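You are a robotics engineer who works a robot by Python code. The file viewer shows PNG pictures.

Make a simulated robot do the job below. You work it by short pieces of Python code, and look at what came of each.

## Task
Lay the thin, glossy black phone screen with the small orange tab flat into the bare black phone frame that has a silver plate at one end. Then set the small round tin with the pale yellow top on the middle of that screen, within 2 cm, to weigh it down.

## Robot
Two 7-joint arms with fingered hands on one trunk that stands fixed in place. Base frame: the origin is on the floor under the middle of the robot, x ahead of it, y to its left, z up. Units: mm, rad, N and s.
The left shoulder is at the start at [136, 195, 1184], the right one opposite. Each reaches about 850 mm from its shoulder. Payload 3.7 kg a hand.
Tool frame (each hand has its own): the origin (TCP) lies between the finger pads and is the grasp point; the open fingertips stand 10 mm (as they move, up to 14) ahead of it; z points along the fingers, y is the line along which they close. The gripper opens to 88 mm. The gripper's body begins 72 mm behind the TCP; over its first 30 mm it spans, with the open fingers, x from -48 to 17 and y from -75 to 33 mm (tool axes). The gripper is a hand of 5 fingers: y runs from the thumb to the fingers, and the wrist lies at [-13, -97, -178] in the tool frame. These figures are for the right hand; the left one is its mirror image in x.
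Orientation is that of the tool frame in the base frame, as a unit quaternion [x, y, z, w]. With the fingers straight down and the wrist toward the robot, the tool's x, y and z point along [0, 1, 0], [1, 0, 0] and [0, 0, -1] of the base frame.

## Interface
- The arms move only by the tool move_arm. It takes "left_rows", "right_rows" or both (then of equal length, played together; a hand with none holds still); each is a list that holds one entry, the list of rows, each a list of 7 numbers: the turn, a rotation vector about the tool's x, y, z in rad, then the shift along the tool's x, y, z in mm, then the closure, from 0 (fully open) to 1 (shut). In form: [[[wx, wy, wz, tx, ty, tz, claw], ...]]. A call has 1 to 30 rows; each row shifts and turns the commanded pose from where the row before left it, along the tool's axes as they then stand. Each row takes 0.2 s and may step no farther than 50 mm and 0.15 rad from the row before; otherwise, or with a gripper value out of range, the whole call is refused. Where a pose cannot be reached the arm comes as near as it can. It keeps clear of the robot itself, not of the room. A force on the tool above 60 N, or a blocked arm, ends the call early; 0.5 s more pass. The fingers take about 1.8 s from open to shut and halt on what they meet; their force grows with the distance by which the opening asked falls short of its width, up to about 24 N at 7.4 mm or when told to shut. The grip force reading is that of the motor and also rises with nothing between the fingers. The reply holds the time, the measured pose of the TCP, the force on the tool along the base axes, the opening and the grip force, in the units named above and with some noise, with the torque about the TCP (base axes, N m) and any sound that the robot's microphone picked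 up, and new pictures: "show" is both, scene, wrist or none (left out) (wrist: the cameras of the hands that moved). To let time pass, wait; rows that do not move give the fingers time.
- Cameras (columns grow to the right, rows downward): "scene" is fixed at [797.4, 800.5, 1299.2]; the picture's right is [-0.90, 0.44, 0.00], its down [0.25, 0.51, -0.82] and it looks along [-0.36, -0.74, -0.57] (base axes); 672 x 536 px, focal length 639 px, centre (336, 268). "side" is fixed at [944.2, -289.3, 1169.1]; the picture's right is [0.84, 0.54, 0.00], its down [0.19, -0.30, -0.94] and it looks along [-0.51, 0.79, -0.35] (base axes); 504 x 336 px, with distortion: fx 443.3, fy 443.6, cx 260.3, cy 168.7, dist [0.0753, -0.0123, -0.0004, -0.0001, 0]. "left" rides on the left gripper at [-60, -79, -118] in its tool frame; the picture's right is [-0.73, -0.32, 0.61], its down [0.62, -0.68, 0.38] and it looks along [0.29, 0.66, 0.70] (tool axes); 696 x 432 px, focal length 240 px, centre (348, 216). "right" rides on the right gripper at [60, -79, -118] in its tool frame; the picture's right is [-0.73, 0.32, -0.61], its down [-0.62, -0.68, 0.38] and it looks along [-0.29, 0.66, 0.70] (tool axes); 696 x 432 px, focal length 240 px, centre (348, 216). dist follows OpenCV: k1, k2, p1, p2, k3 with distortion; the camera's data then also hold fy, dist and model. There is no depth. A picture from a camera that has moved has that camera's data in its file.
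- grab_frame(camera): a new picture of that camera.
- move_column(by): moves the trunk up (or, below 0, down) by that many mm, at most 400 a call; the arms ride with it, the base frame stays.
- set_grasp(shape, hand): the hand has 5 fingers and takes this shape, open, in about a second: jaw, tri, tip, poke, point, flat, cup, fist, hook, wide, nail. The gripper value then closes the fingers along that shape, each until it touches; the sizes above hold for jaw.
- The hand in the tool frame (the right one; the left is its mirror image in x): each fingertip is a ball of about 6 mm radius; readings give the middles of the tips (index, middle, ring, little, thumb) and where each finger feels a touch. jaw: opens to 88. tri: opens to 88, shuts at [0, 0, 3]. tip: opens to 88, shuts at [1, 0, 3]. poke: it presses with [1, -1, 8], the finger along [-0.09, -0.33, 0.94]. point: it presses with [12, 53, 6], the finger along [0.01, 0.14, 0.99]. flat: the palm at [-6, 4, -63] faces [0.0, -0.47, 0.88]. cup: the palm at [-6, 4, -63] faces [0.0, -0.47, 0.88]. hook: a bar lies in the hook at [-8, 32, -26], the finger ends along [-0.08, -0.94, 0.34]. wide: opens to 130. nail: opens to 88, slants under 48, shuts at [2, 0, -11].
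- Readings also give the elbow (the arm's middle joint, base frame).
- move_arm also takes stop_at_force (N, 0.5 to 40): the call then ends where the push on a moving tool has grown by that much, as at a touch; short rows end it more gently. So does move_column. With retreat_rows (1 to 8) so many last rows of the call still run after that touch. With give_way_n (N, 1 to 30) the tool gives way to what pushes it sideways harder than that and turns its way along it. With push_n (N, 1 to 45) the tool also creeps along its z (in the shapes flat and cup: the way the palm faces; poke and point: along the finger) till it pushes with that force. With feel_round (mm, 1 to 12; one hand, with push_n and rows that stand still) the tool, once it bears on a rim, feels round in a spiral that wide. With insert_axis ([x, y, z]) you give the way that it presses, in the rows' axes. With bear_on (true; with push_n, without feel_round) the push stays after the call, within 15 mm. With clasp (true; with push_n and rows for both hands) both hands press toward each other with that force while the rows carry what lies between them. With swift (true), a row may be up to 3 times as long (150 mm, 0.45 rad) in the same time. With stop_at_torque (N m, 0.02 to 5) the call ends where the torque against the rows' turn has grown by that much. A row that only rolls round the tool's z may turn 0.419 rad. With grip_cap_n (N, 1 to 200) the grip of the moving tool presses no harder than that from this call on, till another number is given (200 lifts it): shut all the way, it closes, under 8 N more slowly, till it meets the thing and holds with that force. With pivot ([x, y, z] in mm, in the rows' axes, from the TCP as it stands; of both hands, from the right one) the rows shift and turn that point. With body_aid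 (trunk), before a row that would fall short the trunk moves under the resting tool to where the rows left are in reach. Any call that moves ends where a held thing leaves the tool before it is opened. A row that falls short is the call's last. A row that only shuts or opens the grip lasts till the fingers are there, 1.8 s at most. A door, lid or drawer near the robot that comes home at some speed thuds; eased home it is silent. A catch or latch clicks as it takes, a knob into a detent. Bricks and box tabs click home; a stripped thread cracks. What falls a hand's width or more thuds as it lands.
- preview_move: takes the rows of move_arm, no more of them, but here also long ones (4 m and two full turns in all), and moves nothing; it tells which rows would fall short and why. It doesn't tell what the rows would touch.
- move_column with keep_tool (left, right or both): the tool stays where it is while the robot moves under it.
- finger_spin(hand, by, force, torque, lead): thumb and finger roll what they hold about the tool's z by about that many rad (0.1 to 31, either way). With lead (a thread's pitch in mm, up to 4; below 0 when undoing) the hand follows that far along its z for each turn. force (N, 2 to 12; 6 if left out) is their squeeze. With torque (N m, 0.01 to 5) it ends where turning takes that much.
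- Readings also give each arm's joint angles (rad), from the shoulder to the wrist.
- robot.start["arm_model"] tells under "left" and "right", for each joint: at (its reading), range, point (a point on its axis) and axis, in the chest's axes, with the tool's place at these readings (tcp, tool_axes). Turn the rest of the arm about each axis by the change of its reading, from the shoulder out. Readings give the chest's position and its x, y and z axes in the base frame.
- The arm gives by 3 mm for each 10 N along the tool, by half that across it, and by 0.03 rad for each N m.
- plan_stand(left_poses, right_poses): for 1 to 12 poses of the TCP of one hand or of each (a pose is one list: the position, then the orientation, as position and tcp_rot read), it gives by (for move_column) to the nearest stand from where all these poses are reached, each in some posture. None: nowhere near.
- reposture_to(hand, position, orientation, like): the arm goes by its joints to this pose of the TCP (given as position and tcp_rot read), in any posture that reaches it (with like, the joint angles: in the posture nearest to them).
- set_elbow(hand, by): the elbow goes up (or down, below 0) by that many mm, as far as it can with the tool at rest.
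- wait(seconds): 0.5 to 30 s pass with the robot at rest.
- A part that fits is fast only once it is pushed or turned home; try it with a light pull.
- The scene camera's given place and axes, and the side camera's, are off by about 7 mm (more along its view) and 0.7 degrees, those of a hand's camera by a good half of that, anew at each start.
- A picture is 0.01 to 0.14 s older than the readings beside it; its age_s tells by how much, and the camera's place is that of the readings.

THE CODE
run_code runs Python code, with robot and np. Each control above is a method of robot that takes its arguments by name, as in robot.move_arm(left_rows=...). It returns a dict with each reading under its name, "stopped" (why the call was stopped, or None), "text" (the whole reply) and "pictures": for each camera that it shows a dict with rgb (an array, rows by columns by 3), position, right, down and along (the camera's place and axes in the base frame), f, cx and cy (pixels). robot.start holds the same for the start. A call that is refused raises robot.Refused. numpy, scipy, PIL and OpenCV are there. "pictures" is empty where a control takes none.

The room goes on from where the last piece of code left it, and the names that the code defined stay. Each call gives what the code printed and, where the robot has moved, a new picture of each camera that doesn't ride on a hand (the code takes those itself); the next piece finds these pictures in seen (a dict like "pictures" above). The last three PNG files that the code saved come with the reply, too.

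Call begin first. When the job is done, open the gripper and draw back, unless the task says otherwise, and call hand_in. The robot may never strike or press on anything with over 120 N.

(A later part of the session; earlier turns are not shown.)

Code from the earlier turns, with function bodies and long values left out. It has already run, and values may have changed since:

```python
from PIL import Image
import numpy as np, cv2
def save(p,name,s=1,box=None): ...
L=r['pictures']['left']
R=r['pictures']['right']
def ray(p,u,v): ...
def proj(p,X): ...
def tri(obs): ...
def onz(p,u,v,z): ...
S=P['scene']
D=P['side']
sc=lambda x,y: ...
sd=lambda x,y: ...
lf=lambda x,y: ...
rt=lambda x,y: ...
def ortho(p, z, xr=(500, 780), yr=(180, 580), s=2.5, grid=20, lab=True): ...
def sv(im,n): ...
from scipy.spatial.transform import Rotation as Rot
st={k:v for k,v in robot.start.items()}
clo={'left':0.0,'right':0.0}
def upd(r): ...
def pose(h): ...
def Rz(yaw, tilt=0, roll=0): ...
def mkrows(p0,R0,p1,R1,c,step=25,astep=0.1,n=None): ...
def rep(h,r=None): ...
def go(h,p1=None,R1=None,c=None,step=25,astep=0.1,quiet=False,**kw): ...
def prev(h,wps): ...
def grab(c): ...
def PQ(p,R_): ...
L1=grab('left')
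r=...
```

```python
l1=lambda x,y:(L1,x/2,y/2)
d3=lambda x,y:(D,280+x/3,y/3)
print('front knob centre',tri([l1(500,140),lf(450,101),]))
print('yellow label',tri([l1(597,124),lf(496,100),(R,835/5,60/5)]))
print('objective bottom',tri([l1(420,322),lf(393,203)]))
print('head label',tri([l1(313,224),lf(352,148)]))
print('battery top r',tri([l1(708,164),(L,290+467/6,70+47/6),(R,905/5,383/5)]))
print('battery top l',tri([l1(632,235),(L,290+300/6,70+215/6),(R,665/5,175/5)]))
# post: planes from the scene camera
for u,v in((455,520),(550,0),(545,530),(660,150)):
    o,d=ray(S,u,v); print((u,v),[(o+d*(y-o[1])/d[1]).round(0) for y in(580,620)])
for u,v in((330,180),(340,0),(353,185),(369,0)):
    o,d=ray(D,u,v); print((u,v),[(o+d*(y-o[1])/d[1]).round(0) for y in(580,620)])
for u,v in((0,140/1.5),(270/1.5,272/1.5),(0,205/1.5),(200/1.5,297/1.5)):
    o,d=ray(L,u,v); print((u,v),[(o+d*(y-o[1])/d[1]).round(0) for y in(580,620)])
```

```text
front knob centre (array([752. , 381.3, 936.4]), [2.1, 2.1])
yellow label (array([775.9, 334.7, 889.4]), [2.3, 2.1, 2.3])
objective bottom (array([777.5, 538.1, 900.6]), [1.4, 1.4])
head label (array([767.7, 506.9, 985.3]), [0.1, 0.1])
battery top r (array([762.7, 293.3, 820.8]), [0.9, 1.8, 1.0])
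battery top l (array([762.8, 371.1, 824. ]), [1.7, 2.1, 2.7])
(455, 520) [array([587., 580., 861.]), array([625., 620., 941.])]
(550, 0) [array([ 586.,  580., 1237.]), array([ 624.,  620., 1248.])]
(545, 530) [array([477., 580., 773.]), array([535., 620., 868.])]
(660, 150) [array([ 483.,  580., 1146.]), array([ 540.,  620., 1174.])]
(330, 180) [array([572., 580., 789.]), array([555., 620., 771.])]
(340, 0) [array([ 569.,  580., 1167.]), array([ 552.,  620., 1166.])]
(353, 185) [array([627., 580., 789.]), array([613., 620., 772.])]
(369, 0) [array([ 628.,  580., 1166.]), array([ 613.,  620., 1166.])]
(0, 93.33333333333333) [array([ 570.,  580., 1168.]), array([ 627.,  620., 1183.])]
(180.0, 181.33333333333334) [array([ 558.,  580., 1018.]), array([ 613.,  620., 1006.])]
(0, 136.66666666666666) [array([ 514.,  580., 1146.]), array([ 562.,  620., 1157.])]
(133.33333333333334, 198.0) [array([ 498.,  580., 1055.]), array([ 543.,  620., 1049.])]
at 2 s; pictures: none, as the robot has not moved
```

```python
from scipy.optimize import least_squares
AM=robot.start['arm_model']
def fk(h,q,chest=None):
    m=AM[h]; Rr=np.eye(3); t=np.zeros(3); pts=[];axs=[]
    for i in range(7):
        a=np.array(m['axis'][i]);a=a/np.linalg.norm(a);p=np.array(m['point'][i])
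        pts.append(Rr@p+t);axs.append(Rr@a)
        Ri=Rot.from_rotvec(a*(q[i]-m['at'][i])).as_matrix()
        t=t+Rr@(p-Ri@p);Rr=Rr@Ri
    tcp=Rr@np.array(m['tcp'])+t; A=Rr@np.array(m['tool_axes']).T
    cp,ca=chest or (np.array(st['chest position']),np.array(st['chest axes']))
    C=ca.T
    return C@tcp+cp,Rot.from_matrix(C@A),np.array(pts)@C.T+cp,np.array(axs)@C.T
p,R_,pts,axs=fk('left',st['left_joint angles']);print(p.round(1),R_.as_quat().round(3),pts.round(0))
def ik(h,p,R_,q0,w=0.02,chest=None):
    rg=np.array(AM[h]['range']);q0=np.clip(q0,rg[:,0]+1e-3,rg[:,1]-1e-3)
    def f(q):
        a,b,_,_=fk(h,q,chest);return np.r_[(a-p),200*(b.inv()*R_).as_rotvec(),w*(q-q0)]
    s=least_squares(f,q0,bounds=(rg[:,0],rg[:,1]),max_nfev=60);return s.x,np.linalg.norm(s.fun[:6])
rng=np.random.default_rng(0)
for nm,p,yaw in(('pick+90',[525,440,776],90),('pick-90',[525,440,776],-90),('mid+90',[620,440,778],90),('place+90',[663,348,785],90),('place+90 near',[613,348,785],90),('place-90',[613,348,785],-90)):
    print(nm)
    rg=np.array(AM['left']['range']);k=0
    for i in range(10):
        q,e=ik('left',np.array(p),Rz(yaw),rng.uniform(rg[:,0],rg[:,1]))
        if e<1: print('  ',q.round(2),'elbow',fk('left',q)[2][3].round(0),'wrist',fk('left',q)[2][5].round(0))
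prev('left',[([500,380,900],Rz(45)),([560,400,880],Rz(90))])
```

```text
[469.8 379.4 879.4] [ 0.707  0.707 -0.    -0.001] [[ 135.  124. 1183.]
 [ 135.  194. 1183.]
 [ 110.  271. 1124.]
 [  81.  456.  983.]
 [ 182.  451.  996.]
 [ 373.  392. 1057.]
 [ 406.  392. 1013.]]
pick+90
   [ 0.45  0.37  0.11  1.71  2.84  1.8  -1.81] elbow [213. 317. 882.] wrist [512. 343. 954.]
   [ 0.55  0.87 -0.45  1.71 -2.86  1.8  -1.25] elbow [220. 439. 972.] wrist [512. 343. 954.]
   [ 1.79 -0.34  2.2   1.71 -1.62 -0.3   0.33] elbow [ 454.  105. 1141.] wrist [512. 343. 954.]
   [-0.98  2.44  0.22  1.71  1.21 -0.96  2.74] elbow [ 391.  404. 1231.] wrist [512. 343. 954.]
   [ 1.95 -0.2   2.45  1.71 -2.22 -0.08  0.74] elbow [ 466.  148. 1188.] wrist [512. 343. 954.]
   [ 0.94 -0.4   1.07  1.71  2.04  1.14 -2.55] elbow [338.  89. 939.] wrist [512. 343. 954.]
   [ 0.89  1.08 -1.    1.71 -2.57  1.68 -0.97] elbow [ 249.  476. 1045.] wrist [512. 343. 954.]
   [ 1.59  1.12 -1.93  1.71 -2.29  1.45 -0.71] elbow [ 297.  481. 1127.] wrist [512. 343. 954.]
   [ 0.95 -0.4   1.08  1.71  2.04  1.13 -2.55] elbow [339.  88. 940.] wrist [512. 343. 954.]
pick-90
   [ 0.96  1.11 -0.93  1.11 -1.15  1.36  1.3 ] elbow [ 254.  482. 1061.] wrist [538. 537. 954.]
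   [ 0.73  0.96 -0.4   1.11 -1.48  1.56  1.35] elbow [ 245.  460. 1013.] wrist [538. 537. 954.]
   [ 1.71  1.12 -2.17  1.11 -0.52  1.1   1.05] elbow [ 298.  483. 1140.] wrist [538. 537. 954.]
   [1.41 0.11 1.67 1.11 2.15 1.96 0.3 ] elbow [ 428.  260. 1036.] wrist [538. 537. 954.]
mid+90
   [ 0.96  0.77 -0.76  1.31  0.35 -1.69  1.86] elbow [309. 410. 997.] wrist [607. 343. 956.]
   [ 0.86  0.66 -0.51  1.31  0.16 -1.72  1.73] elbow [302. 388. 968.] wrist [607. 343. 956.]
   [ 1.18  0.87 -1.18  1.31 -2.53  1.6  -1.1 ] elbow [ 325.  431. 1043.] wrist [607. 343. 956.]
   [-1.15  2.5   0.46  1.31  1.4  -1.02  2.41] elbow [ 412.  382. 1191.] wrist [607. 343. 956.]
   [-1.12  2.55  0.37  1.31 -1.67  0.96 -0.73] elbow [ 419.  369. 1199.] wrist [607. 343. 956.]
place+90
   [ 1.1   0.57 -0.88  1.19  0.32 -1.78  1.94] elbow [361. 354. 995.] wrist [650. 251. 963.]
   [ 1.12  0.58 -0.91  1.19  0.35 -1.77  1.95] elbow [362. 356. 999.] wrist [650. 251. 963.]
   [ 1.08  0.55 -0.82  1.19  0.28 -1.79  1.91] elbow [359. 349. 989.] wrist [650. 251. 963.]
   [ 1.06  0.53 -0.78  1.19  0.23 -1.79  1.88] elbow [357. 345. 984.] wrist [650. 251. 963.]
   [ 0.88  0.14 -0.04  1.19 -0.51 -1.73  1.42] elbow [344. 241. 926.] wrist [650. 251. 963.]
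   [ 0.95 -0.16  0.46  1.19  2.14  1.5  -1.96] elbow [359. 154. 938.] wrist [650. 251. 963.]
place+90 near
   [ 0.76 -0.12  0.32  1.46  2.27  1.63 -2.  ] elbow [311. 164. 900.] wrist [600. 251. 963.]
   [ 1.79  0.72 -2.17  1.46 -2.02  1.42 -0.64] elbow [ 399.  395. 1147.] wrist [600. 251. 963.]
   [ 1.53  0.8  -1.75  1.46  0.9  -1.6   2.39] elbow [ 373.  412. 1096.] wrist [600. 251. 963.]
   [ 1.47  0.8  -1.64  1.46  0.85 -1.64  2.36] elbow [ 367.  413. 1084.] wrist [600. 251. 963.]
   [ 1.93 -0.38  2.43  1.46  0.3   0.4  -1.61] elbow [ 453.   91. 1181.] wrist [600. 251. 963.]
   [ 1.66  0.77 -1.95  1.46 -2.13  1.51 -0.69] elbow [ 386.  406. 1121.] wrist [600. 251. 963.]
   [ 1.57  0.79 -1.8   1.46  0.93 -1.58  2.41] elbow [ 376.  411. 1102.] wrist [600. 251. 963.]
place-90
   [1.23 0.01 1.14 0.98 2.77 2.01 0.79] elbow [411. 226. 997.] wrist [626. 445. 963.]
   [ 0.92  0.46  0.07  0.98  0.96 -1.83 -1.75] elbow [334. 343. 960.] wrist [626. 445. 963.]
   [ 1.    0.73 -0.55  0.98 -1.61  1.55  1.48] elbow [ 322.  405. 1004.] wrist [626. 445. 963.]
   [ 1.38  0.9  -1.45  0.98  2.16 -1.22 -1.75] elbow [ 340.  437. 1080.] wrist [626. 445. 963.]
every row is in reach
left fingertips at the last pose, as now bent (base frame): [[565.0, 449.0, 878.0], [551.0, 450.0, 877.0], [537.0, 450.0, 880.0], [524.0, 448.0, 896.0], [560.0, 350.0, 879.0]]
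at 2 s; pictures: scene, side
```

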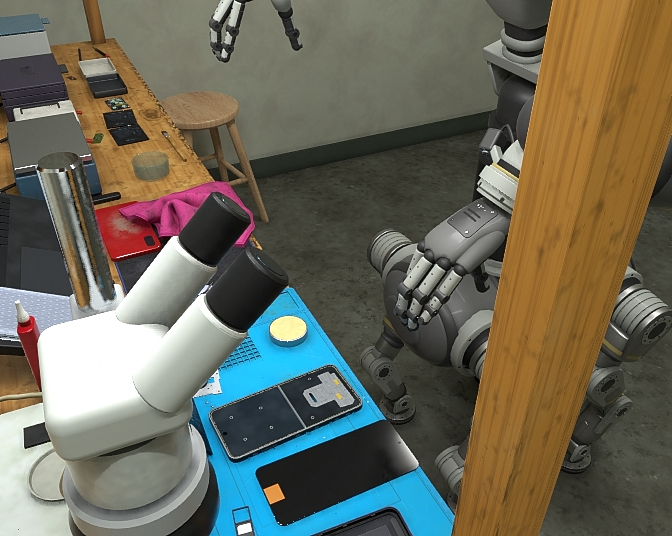

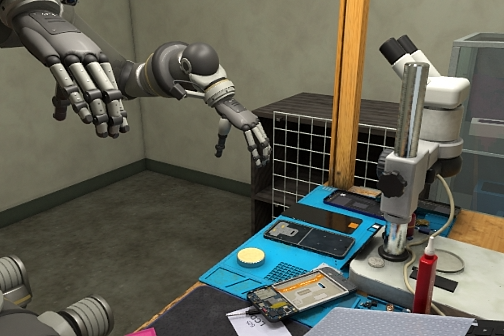

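```python
views=[]
def snap(nm=None,h='left'):
    r=robot.grab_frame(camera=h); p=r['pictures'][h]; p=dict(p); p['tcp']=pose(h); p['name']=nm; views.append(p); return p
go('left',[520,380,890],Rz(45)); robot.wait(seconds=0.5); V1=snap('v1')
go('left',[560,410,860],Rz(90)); robot.wait(seconds=0.5); V2=snap('v2')
print(st['left_joint angles'],st['left_elbow'])
save(V1,'a.png',2);save(V2,'b.png',2)
```

```text
left t 3.9 pos [520.5 378.7 889.8] y [0.707 0.707 0.002] z [ 0.006 -0.002 -1.   ] F [-0.8, 0.7, 0.7] w 87.7 g 0.1 stop None
left t 6.5 pos [559.6 411.4 861. ] y [0.004 1.    0.006] z [-0.006  0.006 -1.   ] F [0.1, -0.3, -0.7] w 87.7 g 0.1 stop None
[0.642, 0.333, 0.061, 1.77, -0.391, -2.011, 1.208] [270.7, 306.3, 897.4]
at 7 s; pictures: scene, side, a.png, b.png
```

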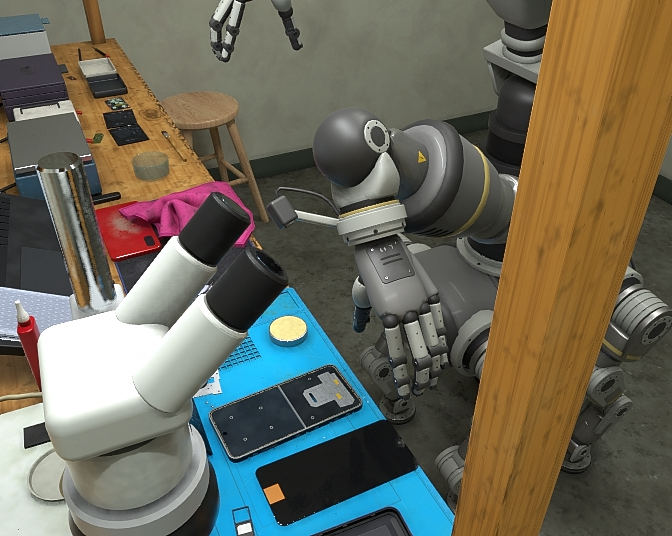

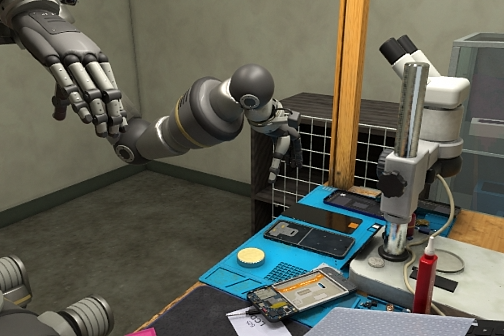

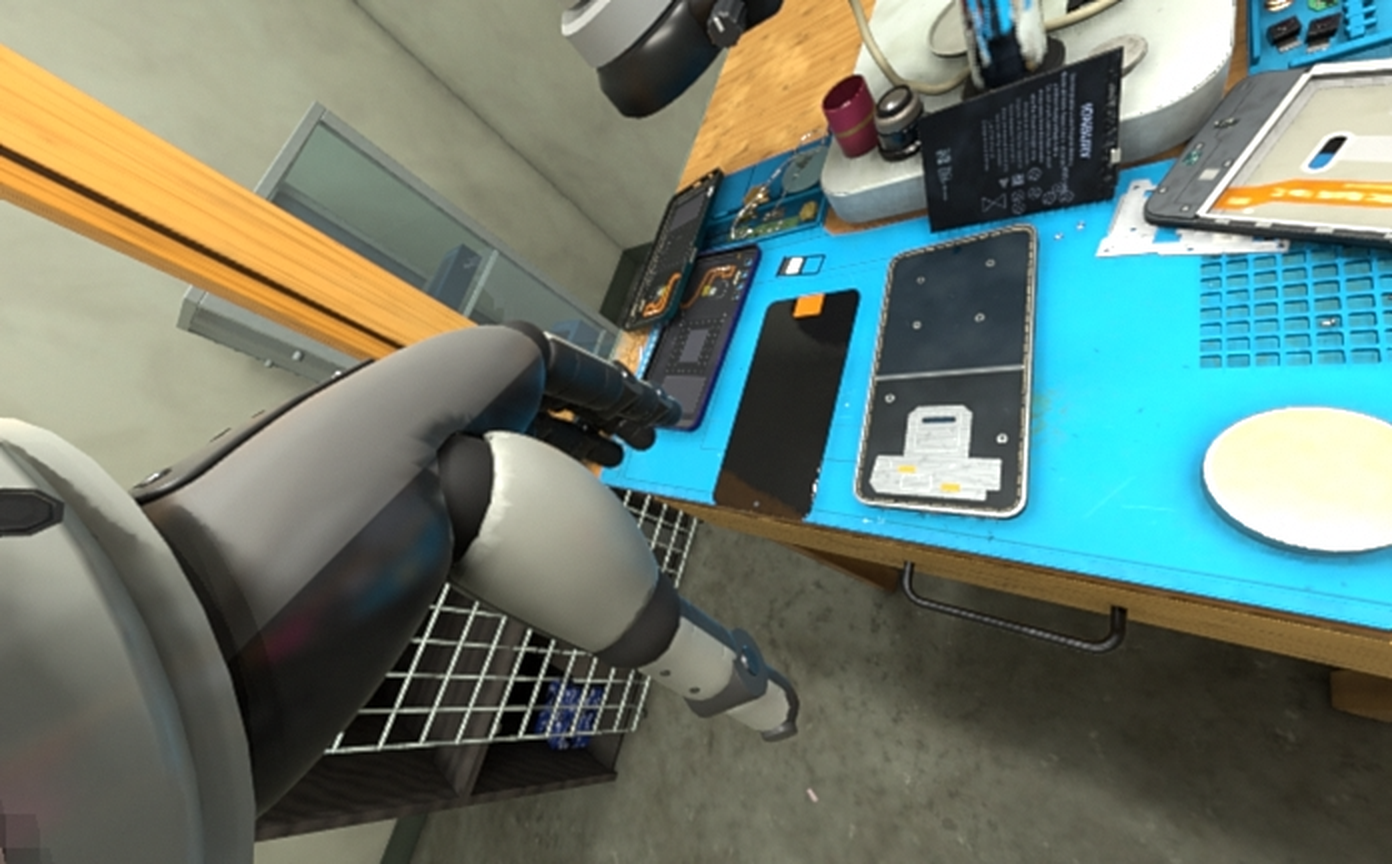

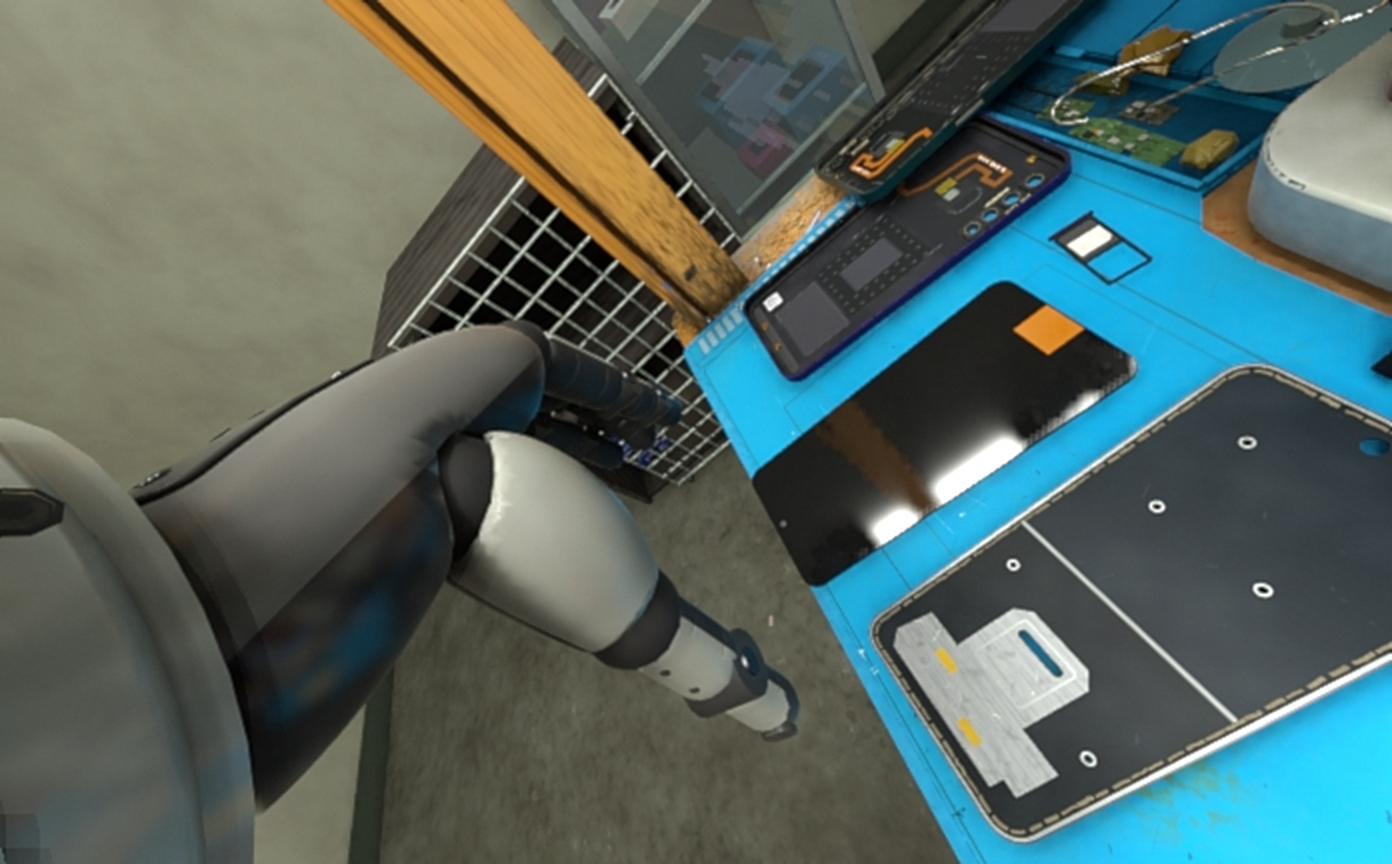

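```python
go('left',[620,440,825],Rz(90)); robot.wait(seconds=0.5); V3=snap('v3')
go('left',[640,350,825],Rz(90)); robot.wait(seconds=0.5); V4=snap('v4')
print(st['left_joint angles'],st['left_elbow'])
go('left',[600,340,825],Rz(60)); robot.wait(seconds=0.5); V5=snap('v5')
save(V3,'a.png',2);save(V4,'b.png',2);save(V5,'c.png',2)
```

```text
left t 8.2 pos [620.2 439.6 826.6] y [ 0.002  1.    -0.006] z [-0.    -0.006 -1.   ] F [0.0, 0.4, -1.1] w 87.7 g 0.1 stop None
left t 9.9 pos [641.9 348.8 821.4] y [-0.006  1.     0.004] z [ 0.004  0.004 -1.   ] F [-0.2, 0.0, 0.2] w 87.7 g 0.1 stop None
[0.834, 0.176, -0.049, 1.396, -0.496, -1.868, 1.365] [332.6, 252.4, 916.1]
left t 11.9 pos [597.8 341.5 825.8] y [ 0.504  0.864 -0.001] z [ 0.001 -0.002 -1.   ] F [-0.1, -1.3, 0.2] w 87.7 g 0.1 stop None
at 12 s; pictures: scene, side, a.png, b.png, c.png
```

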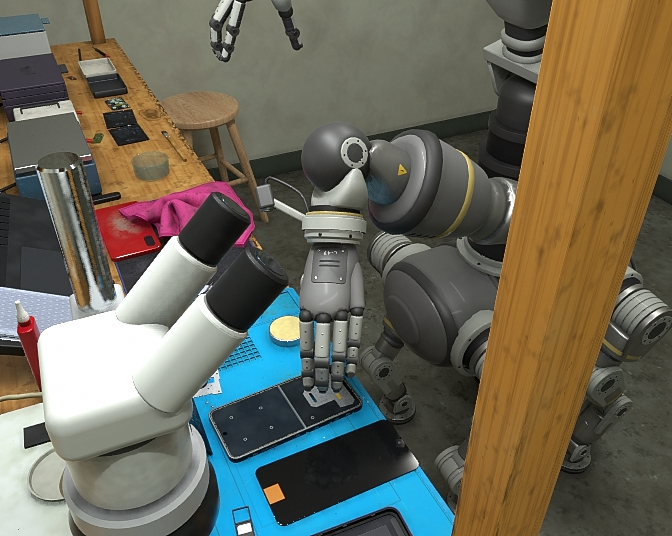

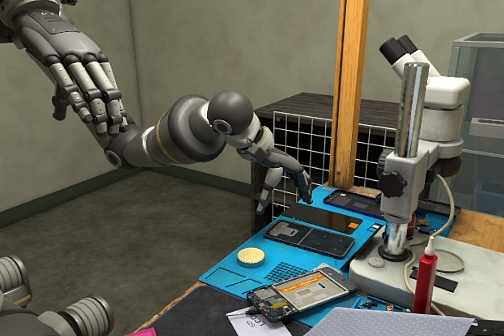

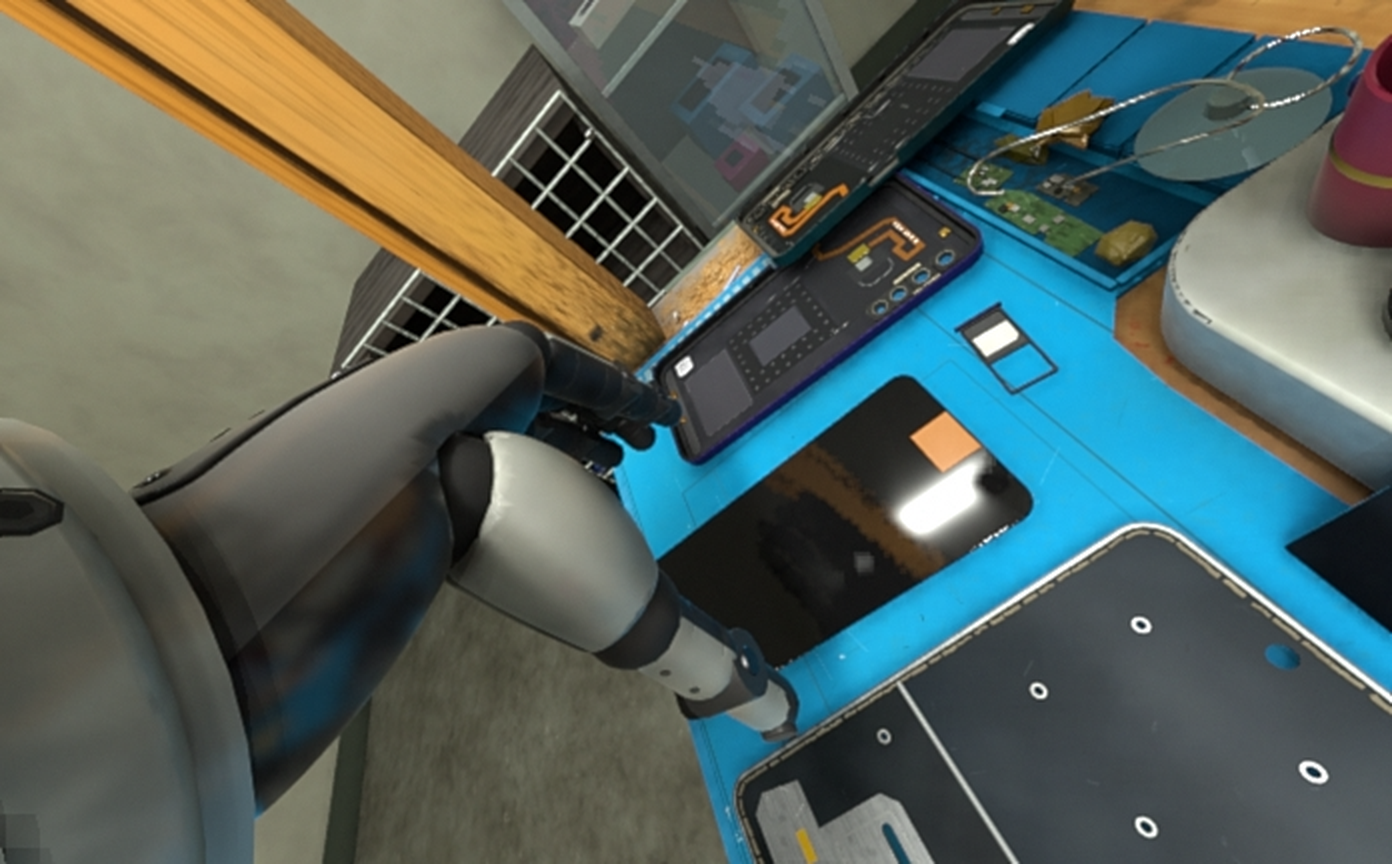

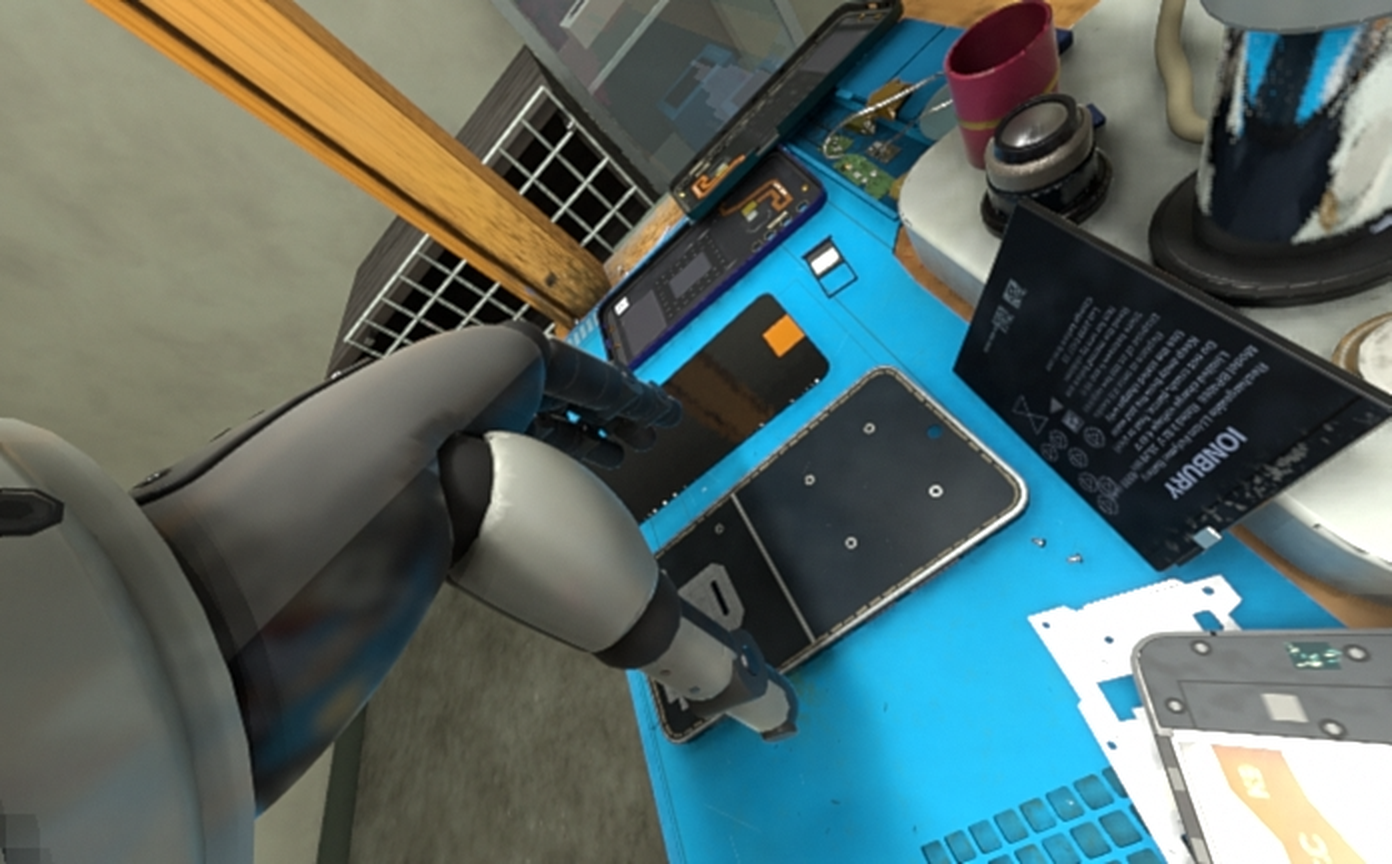

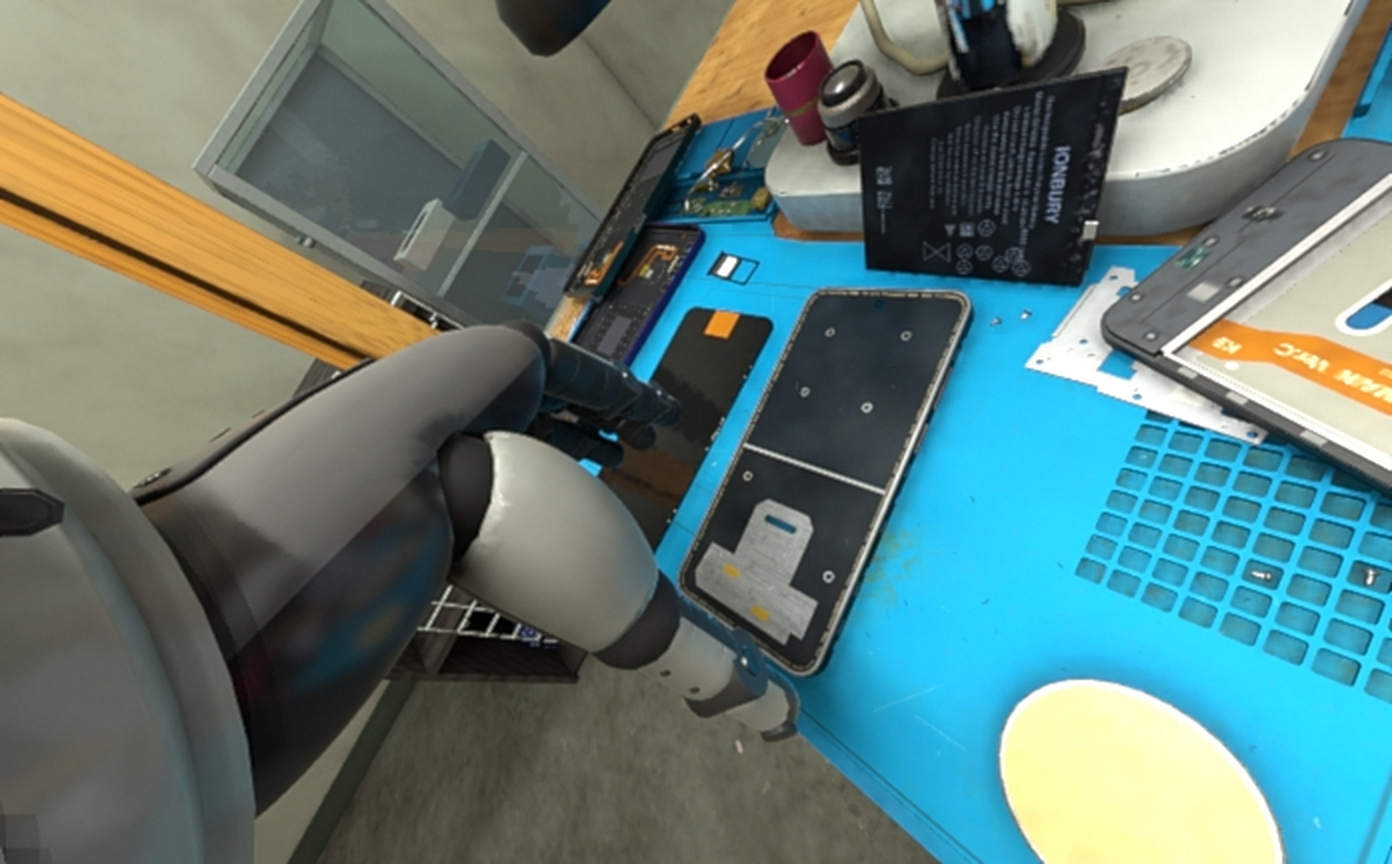

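```python
cams={'V1':V1,'V2':V2,'V3':V3,'V4':V4,'V5':V5,'L1':L1,'L':L,'S':S,'D':D,'R':R}
raw={
's1':dict(V1=(921,280),V2=(1247,442),V3=(1141,625),V4=(869,428),V5=(830,332),S=(261,597),R=(347,397)),
's2':dict(V1=(990,263),V3=(1313,772),V4=(936,491),V5=(906,336),S=(205,510),R=(577,444)),
's3':dict(V1=(917,325),V2=(1157,507),V3=(1038,691),V4=(810,480),V5=(805,392),S=(366,550)),
's4':dict(V1=(980,317),V2=(1263,590),V3=(1146,827),V4=(851,543),V5=(867,407),S=(322,470),R=(462,481)),
's5':dict(V1=(890,398),V2=(1013,565),V3=(884,737),V4=(719,528),V5=(747,476),S=(531,510),R=(126,431)),
's6':dict(V1=(1002,438),V2=(1088,759),V5=(828,577),S=(518,355),R=(266,622)),
'y1':dict(V1=(907,469),V2=(946,660),V3=(806,846),V5=(732,571),S=(634,425),D=(372,266),L1=(767,404)),
'y2':dict(V1=(951,488),V2=(969,731),V5=(760,613),S=(624,368),D=(340,282),L1=(799,389),R=(64,613)),
'tab':dict(V1=(809,305),V2=(1049,329),V3=(945,441),V4=(784,336),V5=(721,325),S=(377,815),D=(652,262),R=(165,164)),
'sim':dict(V1=(795,265),V2=(1089,241),V3=(995,338),V4=(823,260),V5=(725,266),S=(256,957),D=(742,265),R=(236,84)),
'speck':dict(V2=(962,515),V3=(842,657),V4=(704,490),V5=(716,465),S=(577,589)),
'lab':dict(V2=(772,300),V3=(684,367),V4=(621,306),D=(611,139)),
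'dot':dict(V1=(756,504),V2=(783,523),S=(877,609)),
'pscrew':dict(V2=(690,273),V3=(597,333),V4=(550,280),D=(595,52)),
'bat1':dict(V1=(1121,49),V5=(1126,69),L1=(708,164),R=(905,383)),
'bat2':dict(V1=(919,118),V5=(858,116),V4=(1020,198),R=(665,175)),
'tin':dict(S=(433,153),D=(244,380),L1=(936,244),R=(567,865)),
}
raw['s1']['R']=(449,358); raw['s3']['R']=(347,397)
def topx(c,xy):
    x,y=xy
    if c=='S':return 180+x/4,290+y/4
    if c=='D':return 190+x/4,160+y/4
    if c=='R':return x/5,y/5
    return x/2,y/2
def refine(p,uv,rad,kind):
    im=np.asarray(p['rgb']).astype(float);u,v=uv
    g={'b':im.mean(2),'o':im[...,0]-im[...,2],'r':im[...,0]}[kind]
    for it in range(3):
        y,x=np.mgrid[0:im.shape[0],0:im.shape[1]]+0.5
        m=(x-u)**2+(y-v)**2<rad*rad
        lo=np.percentile(g[m],30);hi=g[m].max();w=np.clip((g[m]-lo)/(hi-lo+1e-6)-0.15,0,0.45)
        u,v=(x[m]*w).sum()/w.sum(),(y[m]*w).sum()/w.sum()
    return u,v
obs=[]
for k,d in raw.items():
    for c,xy in d.items():
        uv=topx(c,xy);uv2=uv
        if k[0]=='s' and k[1].isdigit(): uv2=refine(cams[c],uv,{'V3':9,'V2':7,'S':3.5,'R':3.5,'V1':4}.get(c,5.5),'b')
        if k=='tab': uv2=refine(cams[c],uv,{'V3':24,'V2':22,'S':16,'D':9,'R':18}.get(c,14),'o')
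        if np.hypot(uv2[0]-uv[0],uv2[1]-uv[1])>1.5: print('big',k,c,uv,uv2);uv2=uv
        obs.append((k,c,*uv2))
def corr(p,d):
    # d: shift(3) and rotvec(3) in camera axes
    A=np.array([p['right'],p['down'],p['along']]).T
    U,_,Vt=np.linalg.svd(A);A=U@Vt
    q=dict(p);q['position']=np.array(p['position'])+A@d[:3];B=A@Rot.from_rotvec(d[3:6]).as_matrix()
    q['right'],q['down'],q['along']=B.T;return q
names=list(raw);X0=np.array([tri([(cams[c],u,v) for kk,c,u,v in obs if kk==k])[0] for k in names])
lv=['V1','V2','V3','V4','V5','L1']
def unpack(x):
    g={'left':x[0:6],'S':x[6:12],'D':x[12:18],'R':x[18:24]};pv=x[24:24+6*len(lv)].reshape(-1,6);X=x[24+6*len(lv):].reshape(-1,3)
    cc={c:corr(cams[c],g[c]) for c in 'SDR'}
    for i,c in enumerate(lv): cc[c]=corr(cams[c],g['left']+pv[i])
    return g,pv,X,cc
def res(x):
    g,pv,X,cc=unpack(x);r=[]
    for k,c,u,v in obs:
        s_=0.3 if k[0] in 'syt' and k!='tin' else 0.7
        r+=list((proj(cc[c],X[names.index(k)])[0]-[u,v])/s_)
    for c,(a,b) in {'left':(3,.006),'R':(3,.006),'S':(6,.01),'D':(6,.01)}.items(): r+=list(g[c][:3]/a)+list(g[c][3:]/b)
    r+=list((pv[:,:3]/0.3).ravel())+list((pv[:,3:]/0.0012).ravel())
    return np.array(r)
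x0=np.r_[np.zeros(24+6*len(lv)),X0.ravel()]
sol=least_squares(res,x0,loss='soft_l1',x_scale='jac')
G,pv,X,cc=unpack(sol.x)
print({k:v.round(4) for k,v in G.items()});print(pv.round(4))
for k,xx in zip(names,X):print(k,xx.round(1))
rr=res(sol.x)[:2*len(obs)].reshape(-1,2);print('rms',rr.std());print([(o[0],o[1],r.round(1)) for o,r in zip(obs,rr) if np.abs(r).max()>2.5])
```

```text
big tab R (33.0, 32.8) (np.float64(30.725136056952365), np.float64(35.06333405741141))
{'left': array([ 5.9500e-01, -1.5648e+00,  6.0276e+00, -3.9000e-03,  7.0000e-04,
        4.0000e-04]), 'S': array([-3.1492e+00, -2.1800e-02, -9.9420e-01, -1.8700e-02, -2.9000e-03,
       -4.9000e-03]), 'D': array([ 1.21150e+00, -2.42960e+00, -1.32952e+01,  1.60000e-03,
        7.40000e-03,  6.10000e-03]), 'R': array([-7.0060e-01,  2.9210e-01, -1.1071e+00, -1.8000e-03, -5.0000e-04,
        2.2000e-03])}
[[ 6.9500e-02 -7.9100e-02  5.2400e-02  0.0000e+00  2.0000e-04  2.0000e-04]
 [-1.3570e-01  3.5730e-01  5.2350e-01 -1.0000e-03 -1.5000e-03 -3.0000e-04]
 [ 8.0400e-02  3.3100e-02 -1.1394e+00  3.0000e-04  5.0000e-04 -2.0000e-04]
 [ 2.3330e-01 -1.8300e-02  2.9310e-01 -1.0000e-04  7.0000e-04  4.0000e-04]
 [-6.0840e-01 -4.8110e-01 -2.2400e-01  7.0000e-04 -7.0000e-04 -0.0000e+00]
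 [ 7.0900e-02  7.5100e-02 -2.5200e-02 -2.0000e-04  3.0000e-04  0.0000e+00]]
s1 [696.2 374.9 771.9]
s2 [699.9 341.2 771.8]
s3 [666.4 372.4 772. ]
s4 [667.  342.4 772. ]
s5 [622.2 379.  772.3]
s6 [602.1 326.  772.1]
y1 [583.8 364.1 772.6]
y2 [577.  343.7 772.3]
tab [692.3 445.8 768.9]
sim [729.8 467.6 768.1]
speck [620.3 404.3 766.9]
lab [618.8 573.7 768.6]
dot [554.7 446.  770.1]
pscrew [592.2 608.1 803.2]
bat1 [763.5 293.5 817.3]
bat2 [764.8 374.9 819.6]
tin [591.3 240.6 776.7]
rms 0.6751988147969595
[('speck', 'V5', array([-3.4,  0.2]))]
at 12 s; pictures: none, as the robot has not moved
```

```python
for v in (V2,V3,V4,V5): print(v['tcp'][0])
sv(np.hstack([ortho(cc['V2'],769,(535,715),(400,490),6,10),ortho(cc['S'],769,(535,715),(400,490),6,10)]),'a.png')
sv(np.hstack([ortho(cc['V2'],773.5,(555,735),(305,405),6,10),ortho(cc['V5'],773.5,(555,735),(305,405),6,10)]),'b.png')
save(V3,'c.png',7,(500,230,696,400))
```

```text
[559.6 411.4 861. ]
[620.2 439.6 826.6]
[641.9 348.8 821.4]
[597.8 341.5 825.8]
at 12 s; pictures: a.png, b.png, c.png
```

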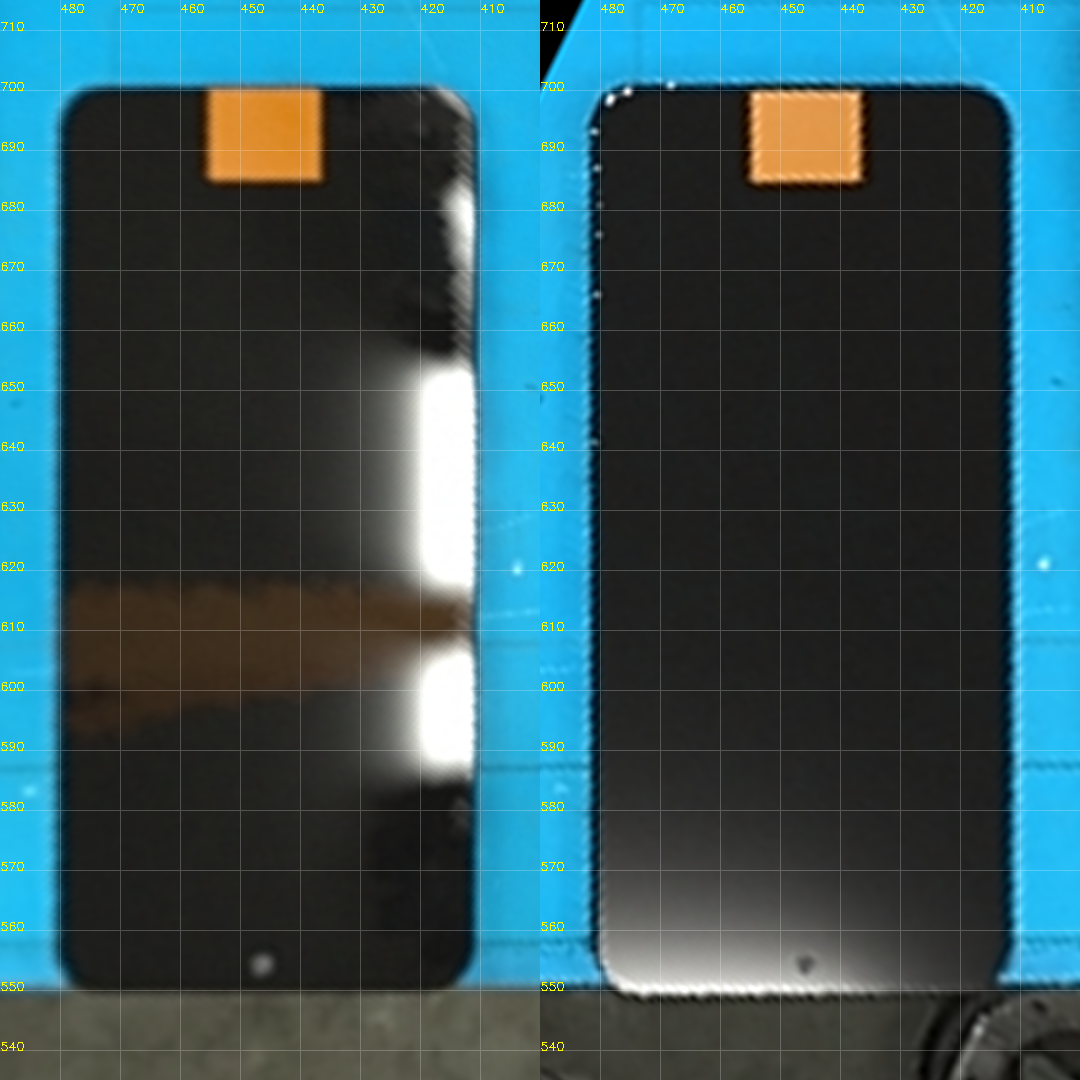

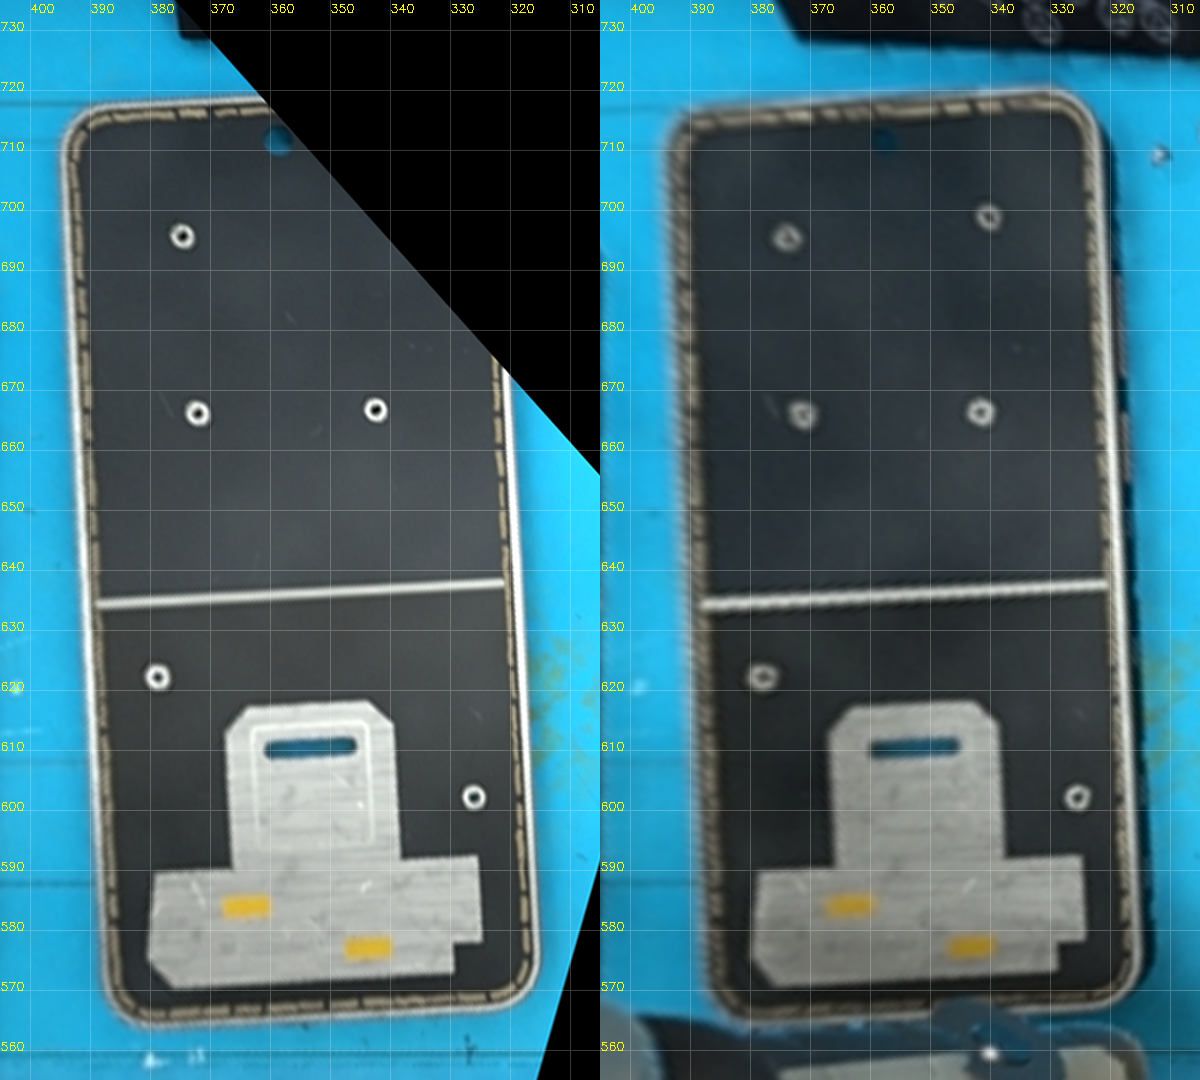

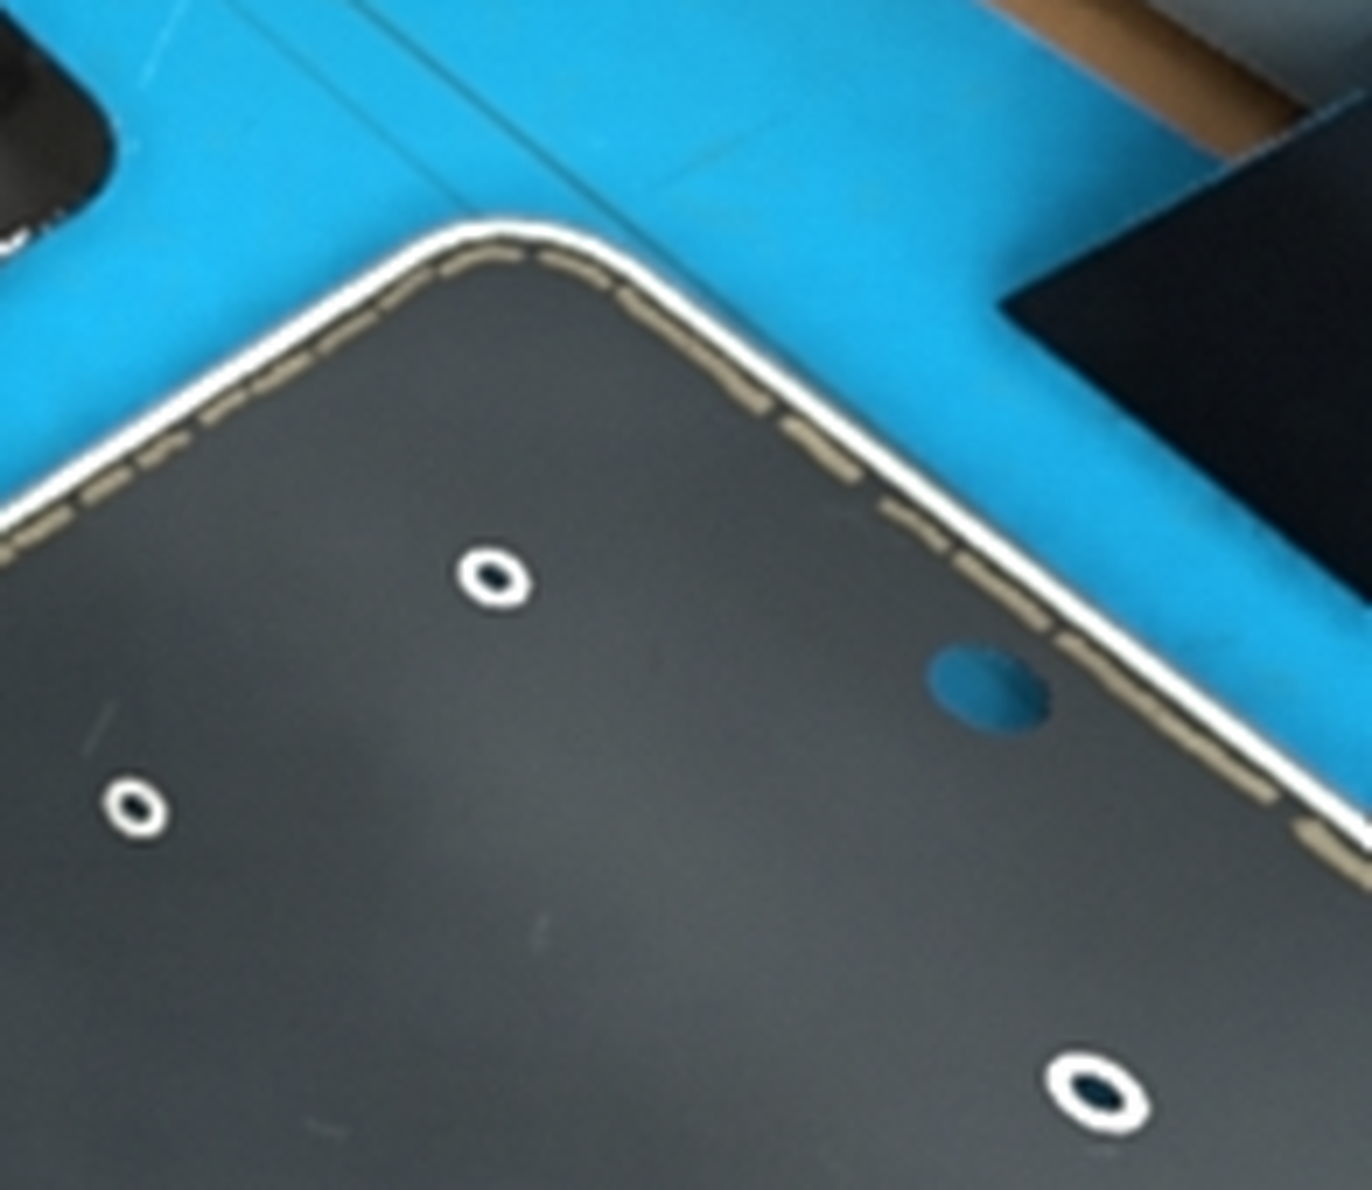

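```python
def settle(t=0.5):
    return upd(robot.wait(seconds=t))
def tips(h='left'):
    p,R_=pose(h); return (p+R_.apply(np.array(st[h+'_fingertips'],float))).round(1)
go('left',[620,400,850],Rz(0))
r=upd(robot.set_grasp(shape='poke',hand='left')); print(r['text'])
prev('left',[([712,425,800],Rz(0))])
go('left',[690,425,810],Rz(0)); settle(); rep('left'); print(tips())
V6=snap('v6'); save(V6,'a.png',2)
```

```text
left t 15.0 pos [620.9 400.5 852.7] y [1.    0.003 0.004] z [ 0.004  0.001 -1.   ] F [-0.1, 0.3, 0.2] w 87.7 g 0.2 stop None
time: 16.6
left_position: [620.6, 400.4, 852.4]
left_tcp_rot: [0.705, 0.709, 0.002, 0.001]
left_ft_force: [-0.7, 0.0, 0.0]
left_wrist_torque: [0.02, -0.04, 0.01]
left_width: 0.1
left_grasp_force: 0.1
left_shape: poke
left_fingertips: [[-1.5, 4.7, 4.1], [8.7, -2.6, -36.8], [21.4, -5.2, -42.3], [32.9, -7.5, -47.0], [-8.9, 1.9, -32.9]]
left_joint angles: [0.536, 0.677, 0.051, 1.691, 0.663, -1.29, 0.042]
left_elbow: [228.7, 402.7, 940.5]
right_position: [524.9, 13.7, 1043.7]
right_tcp_rot: [0.707, 0.707, 0.0, -0.001]
right_ft_force: [-0.3, -1.0, -0.1]
right_wrist_torque: [-0.01, 0.0, -0.01]
right_width: 87.6
right_grasp_force: 0.1
right_shape: jaw
right_fingertips: [[4.8, 48.3, 1.7], [-8.2, 50.0, 2.6], [-23.1, 50.0, 0.9], [-36.5, 48.1, -16.0], [-0.1, -50.2, 1.1]]
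right_joint angles: [1.73, 0.398, -1.312, 2.166, -2.227, 1.871, -1.573]
right_elbow: [450.5, -297.2, 1151.3]
trunk travel left (down, up): [-204.0, 211.0]
chest position: [116.1, -0.9, 1188.8]
chest axes: [[0.9577, 0.0, -0.2879], [0.0, 1.0, 0.0], [0.2879, 0.0, 0.9577]]
every row is in reach
left fingertips at the last pose, as now bent (base frame): [[716.0, 422.0, 794.0], [709.0, 432.0, 835.0], [707.0, 446.0, 841.0], [704.0, 458.0, 845.0], [714.0, 415.0, 831.0]]
left t 17.9 pos [690.  425.6 808.4] y [ 1.    -0.006 -0.007] z [-0.007  0.001 -1.   ] F [-0.5, 0.4, 0.6] w 0.1 g 0.1 stop None
left t 18.4 pos [689.7 425.6 808.4] y [ 1.    -0.003 -0.007] z [-0.007  0.001 -1.   ] F [0.0, -0.2, -1.1] w 0.1 g 0.1 stop None
[[689.3 423.4 805.3]
 [688.  434.  848.1]
 [684.4 445.8 854.2]
 [682.3 456.5 859. ]
 [686.  420.2 843.1]]
at 18 s; pictures: scene, side, a.png
```

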